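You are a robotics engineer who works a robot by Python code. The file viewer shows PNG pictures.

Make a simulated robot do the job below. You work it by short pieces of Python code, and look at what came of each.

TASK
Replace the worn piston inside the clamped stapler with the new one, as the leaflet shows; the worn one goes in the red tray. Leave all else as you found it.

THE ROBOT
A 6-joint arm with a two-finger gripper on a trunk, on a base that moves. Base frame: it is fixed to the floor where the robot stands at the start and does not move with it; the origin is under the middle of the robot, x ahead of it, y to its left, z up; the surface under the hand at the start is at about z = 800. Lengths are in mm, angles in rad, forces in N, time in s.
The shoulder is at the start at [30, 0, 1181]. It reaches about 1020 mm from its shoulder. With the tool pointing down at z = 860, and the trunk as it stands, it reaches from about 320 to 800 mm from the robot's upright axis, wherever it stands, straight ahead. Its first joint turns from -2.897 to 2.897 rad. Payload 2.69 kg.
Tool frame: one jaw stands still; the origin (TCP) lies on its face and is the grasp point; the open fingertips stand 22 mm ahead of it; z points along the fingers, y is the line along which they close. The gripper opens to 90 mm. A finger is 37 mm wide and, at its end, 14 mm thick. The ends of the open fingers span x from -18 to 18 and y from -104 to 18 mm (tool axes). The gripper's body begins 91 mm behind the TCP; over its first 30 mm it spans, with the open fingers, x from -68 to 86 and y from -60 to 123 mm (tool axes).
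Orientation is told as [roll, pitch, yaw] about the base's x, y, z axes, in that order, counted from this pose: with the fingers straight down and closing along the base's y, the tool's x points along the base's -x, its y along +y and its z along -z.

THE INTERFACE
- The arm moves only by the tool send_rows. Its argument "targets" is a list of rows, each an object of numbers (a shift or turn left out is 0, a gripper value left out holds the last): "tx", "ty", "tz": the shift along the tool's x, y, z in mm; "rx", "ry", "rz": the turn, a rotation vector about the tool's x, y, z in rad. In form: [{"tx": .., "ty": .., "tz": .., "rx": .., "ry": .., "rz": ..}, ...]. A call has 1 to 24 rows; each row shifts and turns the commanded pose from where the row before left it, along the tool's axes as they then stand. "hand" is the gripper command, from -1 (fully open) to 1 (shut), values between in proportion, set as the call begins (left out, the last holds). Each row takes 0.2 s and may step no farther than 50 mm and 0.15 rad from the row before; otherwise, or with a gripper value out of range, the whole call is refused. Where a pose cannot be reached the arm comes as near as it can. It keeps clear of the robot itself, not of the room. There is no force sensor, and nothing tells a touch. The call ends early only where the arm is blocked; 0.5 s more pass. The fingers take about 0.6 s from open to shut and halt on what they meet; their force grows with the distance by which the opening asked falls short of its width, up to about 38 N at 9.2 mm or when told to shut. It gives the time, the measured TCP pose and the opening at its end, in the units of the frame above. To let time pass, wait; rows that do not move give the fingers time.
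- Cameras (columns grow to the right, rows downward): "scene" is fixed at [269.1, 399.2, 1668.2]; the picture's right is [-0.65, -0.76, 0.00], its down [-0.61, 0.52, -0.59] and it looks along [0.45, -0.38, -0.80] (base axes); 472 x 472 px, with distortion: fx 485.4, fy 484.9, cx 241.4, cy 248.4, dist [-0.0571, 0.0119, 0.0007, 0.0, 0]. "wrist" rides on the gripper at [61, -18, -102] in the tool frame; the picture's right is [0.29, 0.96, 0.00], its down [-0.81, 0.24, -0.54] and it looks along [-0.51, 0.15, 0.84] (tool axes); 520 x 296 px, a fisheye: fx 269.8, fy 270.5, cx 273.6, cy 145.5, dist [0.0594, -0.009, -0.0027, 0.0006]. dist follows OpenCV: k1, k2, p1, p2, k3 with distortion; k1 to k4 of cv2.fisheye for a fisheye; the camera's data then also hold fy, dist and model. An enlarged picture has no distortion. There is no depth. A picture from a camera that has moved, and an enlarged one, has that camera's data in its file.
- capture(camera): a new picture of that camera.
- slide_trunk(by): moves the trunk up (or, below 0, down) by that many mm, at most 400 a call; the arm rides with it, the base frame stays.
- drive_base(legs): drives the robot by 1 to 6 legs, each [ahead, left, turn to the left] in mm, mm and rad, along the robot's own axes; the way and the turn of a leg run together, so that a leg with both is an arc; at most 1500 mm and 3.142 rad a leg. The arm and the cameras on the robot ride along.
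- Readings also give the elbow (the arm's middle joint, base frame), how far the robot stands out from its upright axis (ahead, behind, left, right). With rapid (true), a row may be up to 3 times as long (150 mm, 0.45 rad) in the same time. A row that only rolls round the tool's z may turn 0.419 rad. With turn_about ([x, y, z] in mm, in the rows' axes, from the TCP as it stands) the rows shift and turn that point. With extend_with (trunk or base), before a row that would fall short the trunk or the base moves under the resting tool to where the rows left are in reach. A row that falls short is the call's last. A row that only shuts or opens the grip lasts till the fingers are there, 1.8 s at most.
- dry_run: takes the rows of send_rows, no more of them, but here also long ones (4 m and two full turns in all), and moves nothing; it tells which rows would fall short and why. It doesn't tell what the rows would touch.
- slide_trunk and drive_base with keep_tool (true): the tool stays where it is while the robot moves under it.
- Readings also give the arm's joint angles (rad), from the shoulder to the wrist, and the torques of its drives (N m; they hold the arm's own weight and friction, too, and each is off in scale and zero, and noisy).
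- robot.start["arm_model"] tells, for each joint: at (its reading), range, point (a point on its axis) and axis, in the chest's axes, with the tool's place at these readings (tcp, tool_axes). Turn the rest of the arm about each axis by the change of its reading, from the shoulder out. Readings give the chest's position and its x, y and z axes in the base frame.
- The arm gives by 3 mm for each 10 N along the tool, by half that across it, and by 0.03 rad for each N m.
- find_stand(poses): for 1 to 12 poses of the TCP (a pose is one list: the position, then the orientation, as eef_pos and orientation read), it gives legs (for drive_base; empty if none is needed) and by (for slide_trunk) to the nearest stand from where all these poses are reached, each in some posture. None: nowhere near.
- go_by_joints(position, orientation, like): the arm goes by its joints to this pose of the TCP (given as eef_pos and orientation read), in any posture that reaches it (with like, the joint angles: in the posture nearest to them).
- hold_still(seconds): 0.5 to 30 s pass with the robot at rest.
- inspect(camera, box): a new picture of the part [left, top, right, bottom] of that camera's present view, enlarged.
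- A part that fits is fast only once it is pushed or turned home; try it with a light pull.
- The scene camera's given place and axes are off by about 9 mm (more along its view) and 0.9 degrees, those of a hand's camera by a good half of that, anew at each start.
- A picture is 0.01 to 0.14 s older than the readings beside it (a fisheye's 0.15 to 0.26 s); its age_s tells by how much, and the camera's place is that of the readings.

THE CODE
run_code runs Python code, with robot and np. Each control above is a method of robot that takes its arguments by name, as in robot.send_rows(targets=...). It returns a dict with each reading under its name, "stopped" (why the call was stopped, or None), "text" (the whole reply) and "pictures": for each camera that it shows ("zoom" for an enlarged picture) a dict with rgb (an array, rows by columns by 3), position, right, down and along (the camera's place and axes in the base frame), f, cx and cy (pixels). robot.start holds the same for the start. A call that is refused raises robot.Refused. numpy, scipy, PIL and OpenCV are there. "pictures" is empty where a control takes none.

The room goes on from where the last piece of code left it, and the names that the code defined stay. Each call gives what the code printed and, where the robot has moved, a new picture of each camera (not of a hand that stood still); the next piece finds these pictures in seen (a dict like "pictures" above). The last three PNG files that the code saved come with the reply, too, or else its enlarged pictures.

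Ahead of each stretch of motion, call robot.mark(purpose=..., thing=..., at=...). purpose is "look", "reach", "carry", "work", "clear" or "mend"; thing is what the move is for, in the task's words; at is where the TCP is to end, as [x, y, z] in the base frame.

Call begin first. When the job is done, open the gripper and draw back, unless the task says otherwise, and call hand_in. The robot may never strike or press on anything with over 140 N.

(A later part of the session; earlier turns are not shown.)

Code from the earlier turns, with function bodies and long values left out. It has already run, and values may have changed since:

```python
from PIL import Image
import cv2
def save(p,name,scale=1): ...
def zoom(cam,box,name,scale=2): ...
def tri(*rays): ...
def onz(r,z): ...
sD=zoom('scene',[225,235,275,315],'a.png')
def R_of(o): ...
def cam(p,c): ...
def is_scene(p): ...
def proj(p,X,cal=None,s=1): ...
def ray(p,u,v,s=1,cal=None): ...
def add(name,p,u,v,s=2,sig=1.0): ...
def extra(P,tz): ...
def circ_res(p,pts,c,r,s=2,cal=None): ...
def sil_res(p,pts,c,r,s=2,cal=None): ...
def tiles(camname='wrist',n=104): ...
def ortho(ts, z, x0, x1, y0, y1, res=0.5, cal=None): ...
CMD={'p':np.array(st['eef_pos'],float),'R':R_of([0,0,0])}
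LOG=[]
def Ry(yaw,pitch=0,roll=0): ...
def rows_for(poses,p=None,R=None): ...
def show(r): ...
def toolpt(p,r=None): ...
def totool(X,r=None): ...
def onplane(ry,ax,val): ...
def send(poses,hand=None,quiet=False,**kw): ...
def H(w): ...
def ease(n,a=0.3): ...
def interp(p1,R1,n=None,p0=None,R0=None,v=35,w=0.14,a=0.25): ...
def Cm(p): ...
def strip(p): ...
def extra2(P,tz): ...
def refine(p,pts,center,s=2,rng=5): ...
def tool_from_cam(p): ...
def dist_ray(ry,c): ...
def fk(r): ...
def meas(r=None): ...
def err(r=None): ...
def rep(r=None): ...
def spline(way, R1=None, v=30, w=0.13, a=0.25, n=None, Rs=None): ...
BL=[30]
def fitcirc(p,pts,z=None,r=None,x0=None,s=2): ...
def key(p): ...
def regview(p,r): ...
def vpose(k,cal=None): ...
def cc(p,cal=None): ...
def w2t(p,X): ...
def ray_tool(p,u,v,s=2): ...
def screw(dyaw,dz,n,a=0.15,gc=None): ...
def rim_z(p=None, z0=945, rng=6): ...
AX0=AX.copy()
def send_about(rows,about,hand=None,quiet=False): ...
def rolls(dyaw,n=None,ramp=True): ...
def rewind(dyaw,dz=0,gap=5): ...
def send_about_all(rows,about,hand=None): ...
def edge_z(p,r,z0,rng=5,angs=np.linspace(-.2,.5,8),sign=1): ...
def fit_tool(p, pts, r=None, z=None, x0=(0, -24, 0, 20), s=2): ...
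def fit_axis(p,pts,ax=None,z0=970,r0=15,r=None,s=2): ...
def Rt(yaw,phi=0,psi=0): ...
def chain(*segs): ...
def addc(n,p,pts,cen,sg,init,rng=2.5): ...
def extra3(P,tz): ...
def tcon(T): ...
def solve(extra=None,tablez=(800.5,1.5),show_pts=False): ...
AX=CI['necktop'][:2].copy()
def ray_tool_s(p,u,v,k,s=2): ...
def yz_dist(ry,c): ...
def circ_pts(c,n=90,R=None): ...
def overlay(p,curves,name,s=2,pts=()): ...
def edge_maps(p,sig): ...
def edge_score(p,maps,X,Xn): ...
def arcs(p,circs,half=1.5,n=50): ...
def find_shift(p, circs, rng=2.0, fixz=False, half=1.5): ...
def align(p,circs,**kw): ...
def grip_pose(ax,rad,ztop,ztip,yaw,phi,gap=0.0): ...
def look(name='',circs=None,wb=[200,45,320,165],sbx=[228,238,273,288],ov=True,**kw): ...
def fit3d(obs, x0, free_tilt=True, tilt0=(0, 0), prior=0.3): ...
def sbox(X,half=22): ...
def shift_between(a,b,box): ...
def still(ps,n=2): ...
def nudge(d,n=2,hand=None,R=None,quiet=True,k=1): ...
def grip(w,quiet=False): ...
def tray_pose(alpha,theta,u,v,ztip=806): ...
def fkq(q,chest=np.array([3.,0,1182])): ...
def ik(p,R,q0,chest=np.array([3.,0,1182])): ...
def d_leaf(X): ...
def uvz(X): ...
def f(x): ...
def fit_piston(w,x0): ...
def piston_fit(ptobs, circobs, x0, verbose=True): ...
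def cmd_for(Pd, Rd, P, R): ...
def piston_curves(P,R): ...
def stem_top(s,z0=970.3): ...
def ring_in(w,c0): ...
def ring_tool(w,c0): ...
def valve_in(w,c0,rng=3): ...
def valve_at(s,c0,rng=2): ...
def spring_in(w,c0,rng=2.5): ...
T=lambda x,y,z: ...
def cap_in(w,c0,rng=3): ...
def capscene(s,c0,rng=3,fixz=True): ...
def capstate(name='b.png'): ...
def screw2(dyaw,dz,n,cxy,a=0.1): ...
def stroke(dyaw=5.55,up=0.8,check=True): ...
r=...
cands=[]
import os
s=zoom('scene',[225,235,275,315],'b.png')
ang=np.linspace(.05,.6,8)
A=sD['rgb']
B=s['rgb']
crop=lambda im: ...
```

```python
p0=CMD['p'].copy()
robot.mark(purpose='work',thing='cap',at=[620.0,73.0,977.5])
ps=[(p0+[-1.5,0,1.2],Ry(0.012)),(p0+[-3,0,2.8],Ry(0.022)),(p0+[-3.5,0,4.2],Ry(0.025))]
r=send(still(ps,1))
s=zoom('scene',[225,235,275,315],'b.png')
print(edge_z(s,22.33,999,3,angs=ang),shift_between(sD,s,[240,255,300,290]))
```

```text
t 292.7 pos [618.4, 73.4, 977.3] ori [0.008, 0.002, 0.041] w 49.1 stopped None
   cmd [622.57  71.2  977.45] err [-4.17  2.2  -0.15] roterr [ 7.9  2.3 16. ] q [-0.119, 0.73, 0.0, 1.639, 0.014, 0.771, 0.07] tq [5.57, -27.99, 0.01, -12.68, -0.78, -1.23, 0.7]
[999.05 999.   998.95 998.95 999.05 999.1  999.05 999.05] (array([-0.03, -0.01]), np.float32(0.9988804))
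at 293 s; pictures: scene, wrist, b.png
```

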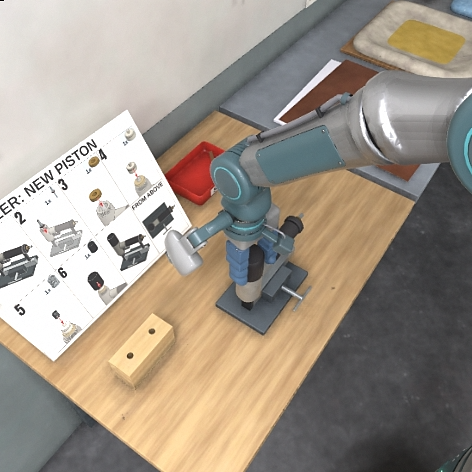

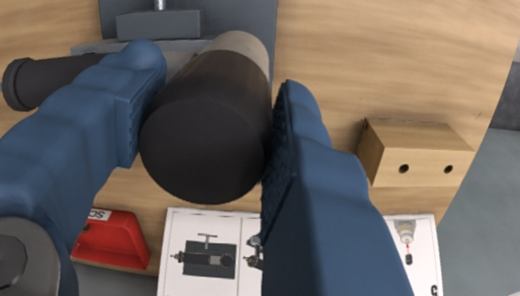

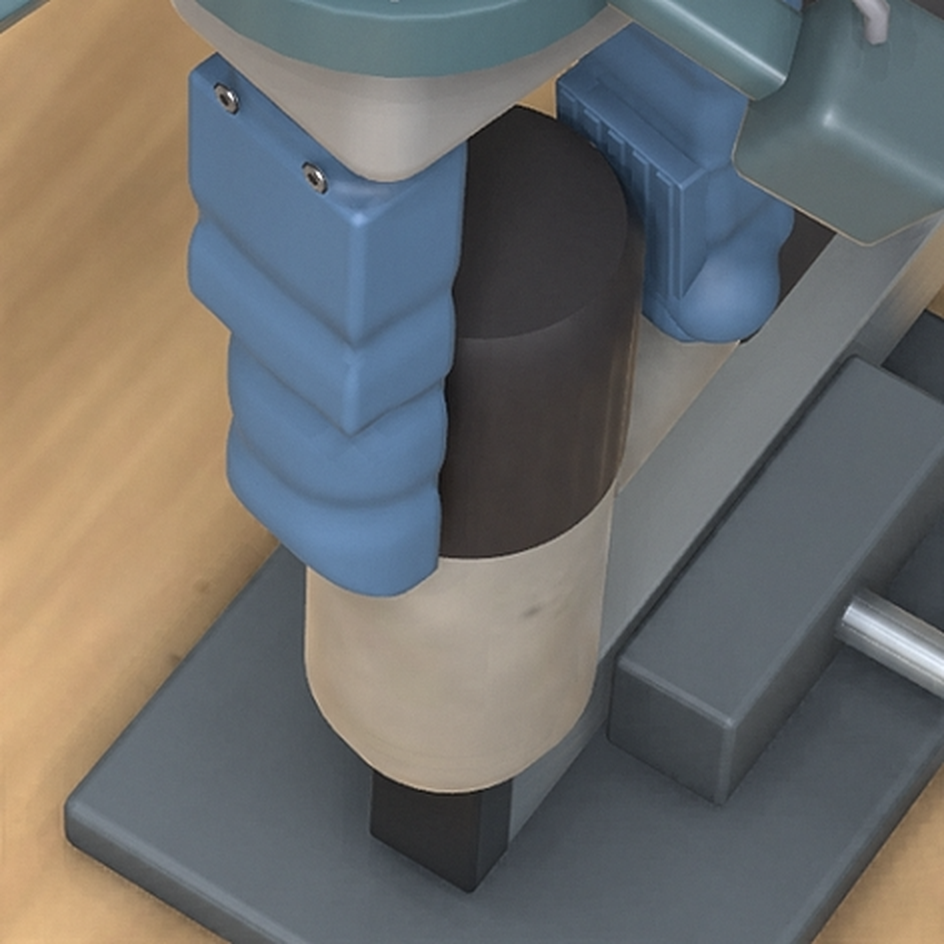

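```python
p0=CMD['p'].copy();R0=CMD['R']
end=np.array([500.,85.,1090.])
robot.mark(purpose='clear',thing='cap',at=[float(x) for x in end])
BL[0]=30
ps=chain(lambda:[(p0+[0,0.5,-1],R0),(p0+[0,3,-1],R0),(p0+[0,7,1],R0)],lambda:spline([p0+[0,9,88],end],v=35))
print([np.round(p[0]).tolist() for p in ps]);print(robot.dry_run(targets=rows_for(ps))['text'])
r=send(still(ps,1),hand=-1)
s=zoom('scene',[225,235,275,315],'b.png')
print(edge_z(s,22.33,999,3,angs=ang),shift_between(sD,s,[150,40,330,290]))
t=zoom('scene',[155,130,265,240],'a.png')
A=robot.start['pictures']['scene']['rgb'];B=robot.capture(camera='scene')['pictures']['scene']['rgb']
Image.fromarray(cv2.resize(np.hstack([A,B]),None,fx=1.6,fy=1.6,interpolation=cv2.INTER_CUBIC)).save('c.png')
```

```text
[[623.0, 72.0, 976.0], [623.0, 74.0, 976.0], [623.0, 78.0, 978.0], [623.0, 78.0, 987.0], [623.0, 79.0, 1012.0], [621.0, 80.0, 1046.0], [599.0, 81.0, 1070.0], [566.0, 82.0, 1077.0], [533.0, 84.0, 1083.0], [508.0, 85.0, 1088.0], [500.0, 85.0, 1090.0]]
every row is in reach
t 295.5 pos [497.2, 86.8, 1090.3] ori [0.0, -0.006, 0.025] w 90.2 stopped None
   cmd [ 500.   85. 1090.] err [-2.8  1.8  0.3] roterr [ 0.1 -6.   0. ] q [-0.183, 0.323, 0.0, 1.984, 0.0, 0.826, 0.159] tq [1.9, -17.84, -0.13, -9.18, 0.07, 0.07, 0.02]
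Traceback (most recent call last):
  File "code126", line 9, in <module>
    print(edge_z(s,22.33,999,3,angs=ang),shift_between(sD,s,[150,40,330,290]))
                                         ~~~~~~~~~~~~~^^^^^^^^^^^^^^^^^^^^^^^
  File "code56", line 8, in shift_between
    return np.array([i+q(*m[j,i-1:i+2])-x0,j+q(*m[j-1:j+2,i])-y0]),m.max()
                                             ~^^^^^^^^^^^^^^^
TypeError: shift_between.<locals>.<lambda>() missing 3 required positional arguments: 'l', 'c', and 'r_'
at 296 s; pictures: scene, wrist, b.png
```

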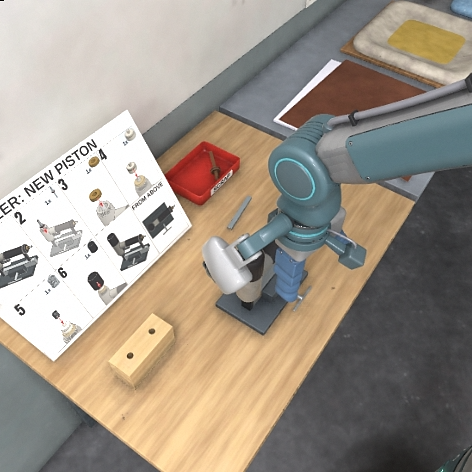

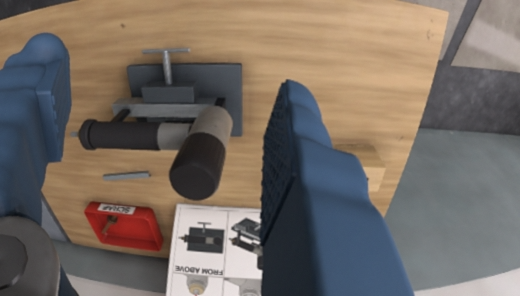

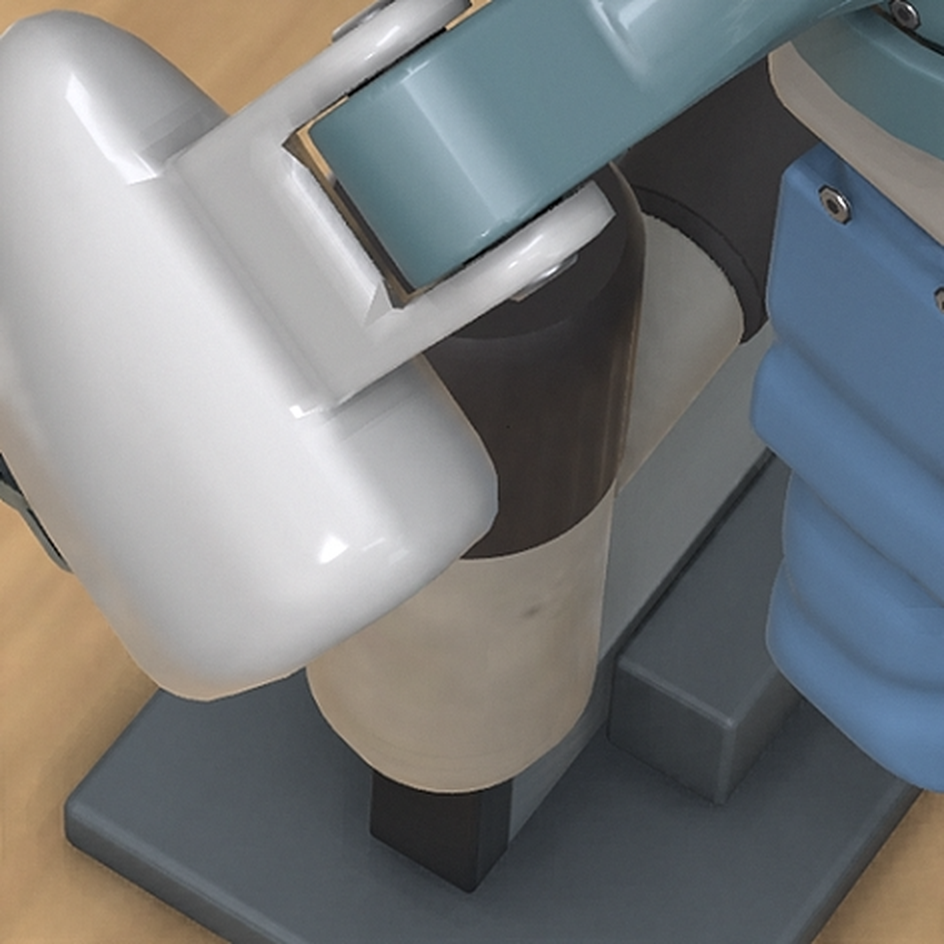

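```python
print(shift_between(sD,s,[252,245,305,290]))
t=zoom('scene',[155,130,265,240],'a.png')
w=zoom('wrist',[60,30,290,260],'b.png')
A=robot.start['pictures']['scene']['rgb'];B=robot.capture(camera='scene')['pictures']['scene']['rgb']
Image.fromarray(cv2.resize(np.hstack([A,B]),None,fx=1.6,fy=1.6,interpolation=cv2.INTER_CUBIC)).save('c.png')
pa={'rgb':A};pb={'rgb':B}
for nm,b in dict(block=[105,345,140,390],tray=[160,160,190,205],staples=[222,195,255,232],leaflet=[20,200,120,330],vise=[215,295,275,335]).items():
    print(nm,shift_between(pa,pb,b))
```

```text
(array([-0.02,  0.02]), np.float32(0.9955061))
block (array([ 0.01, -0.01]), np.float32(0.99866))
tray (array([ 0.  , -0.02]), np.float32(0.99976385))
staples (array([0.01, 0.01]), np.float32(0.9916186))
leaflet (array([0., 0.]), np.float32(0.9997321))
vise (array([-0.03,  0.03]), np.float32(0.99624056))
at 296 s; pictures: a.png, b.png, c.png
```

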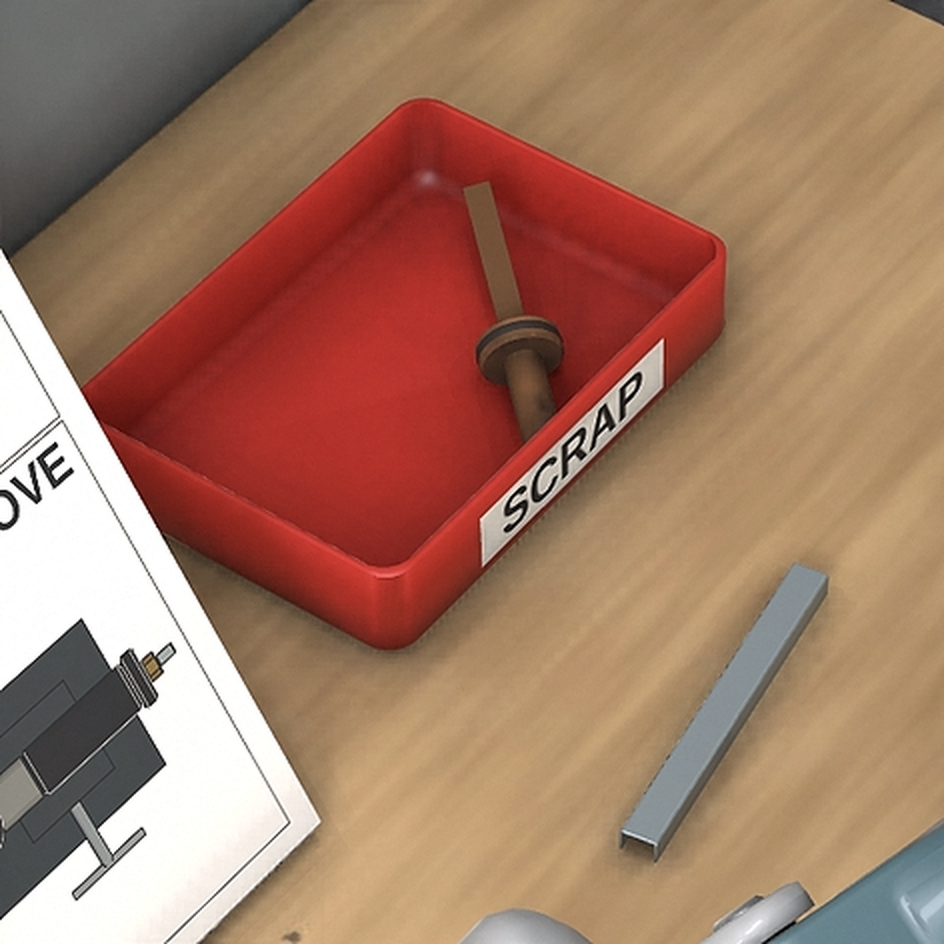

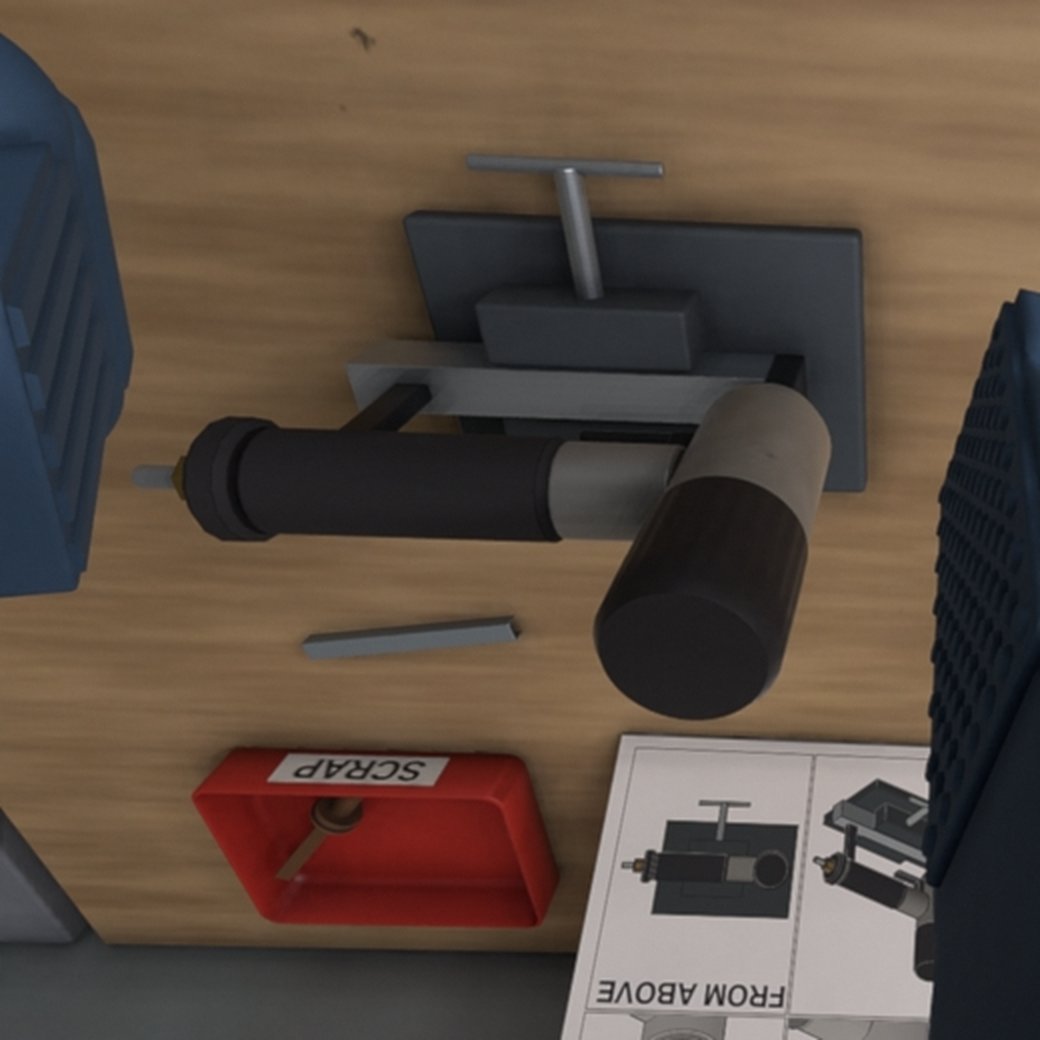

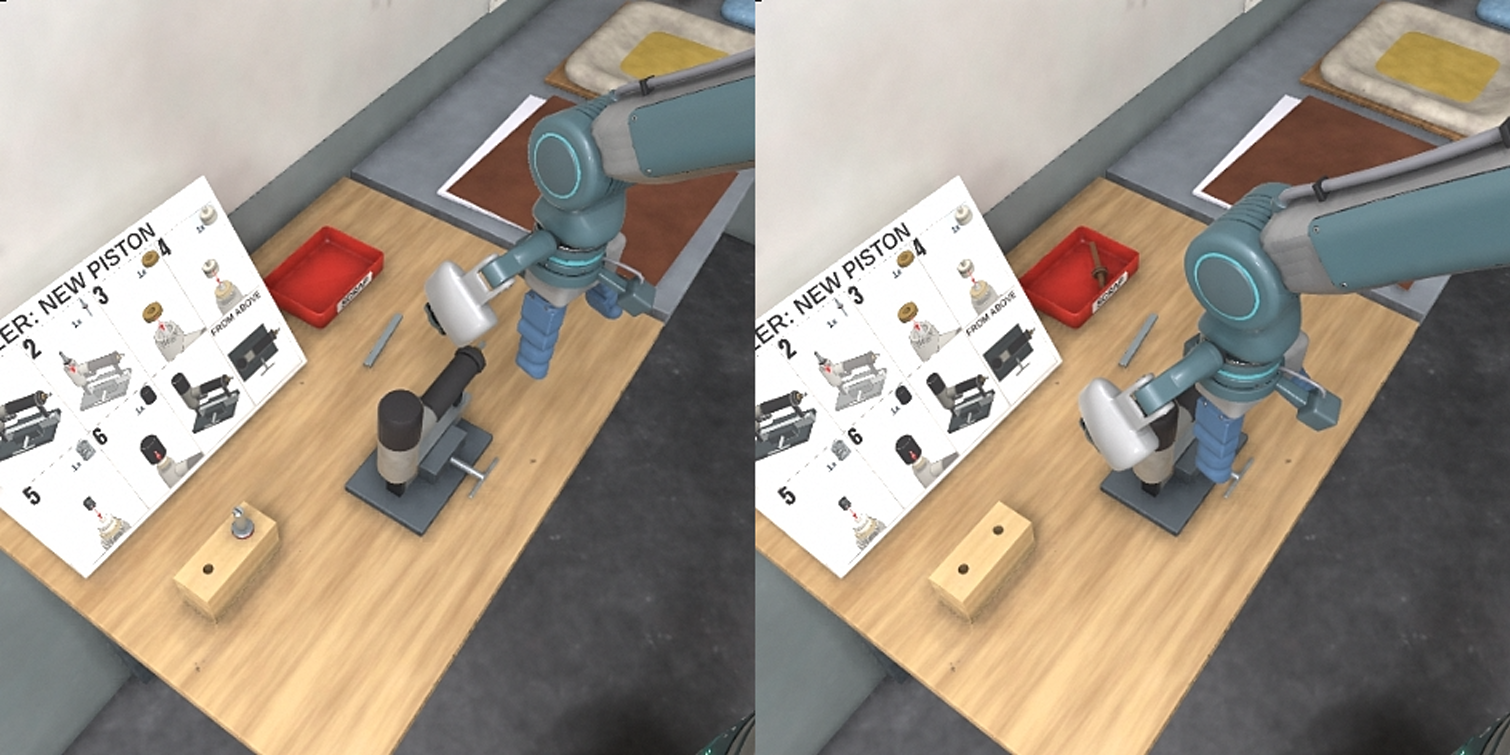

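Request:
hand_in()

```text
Handed in.
```

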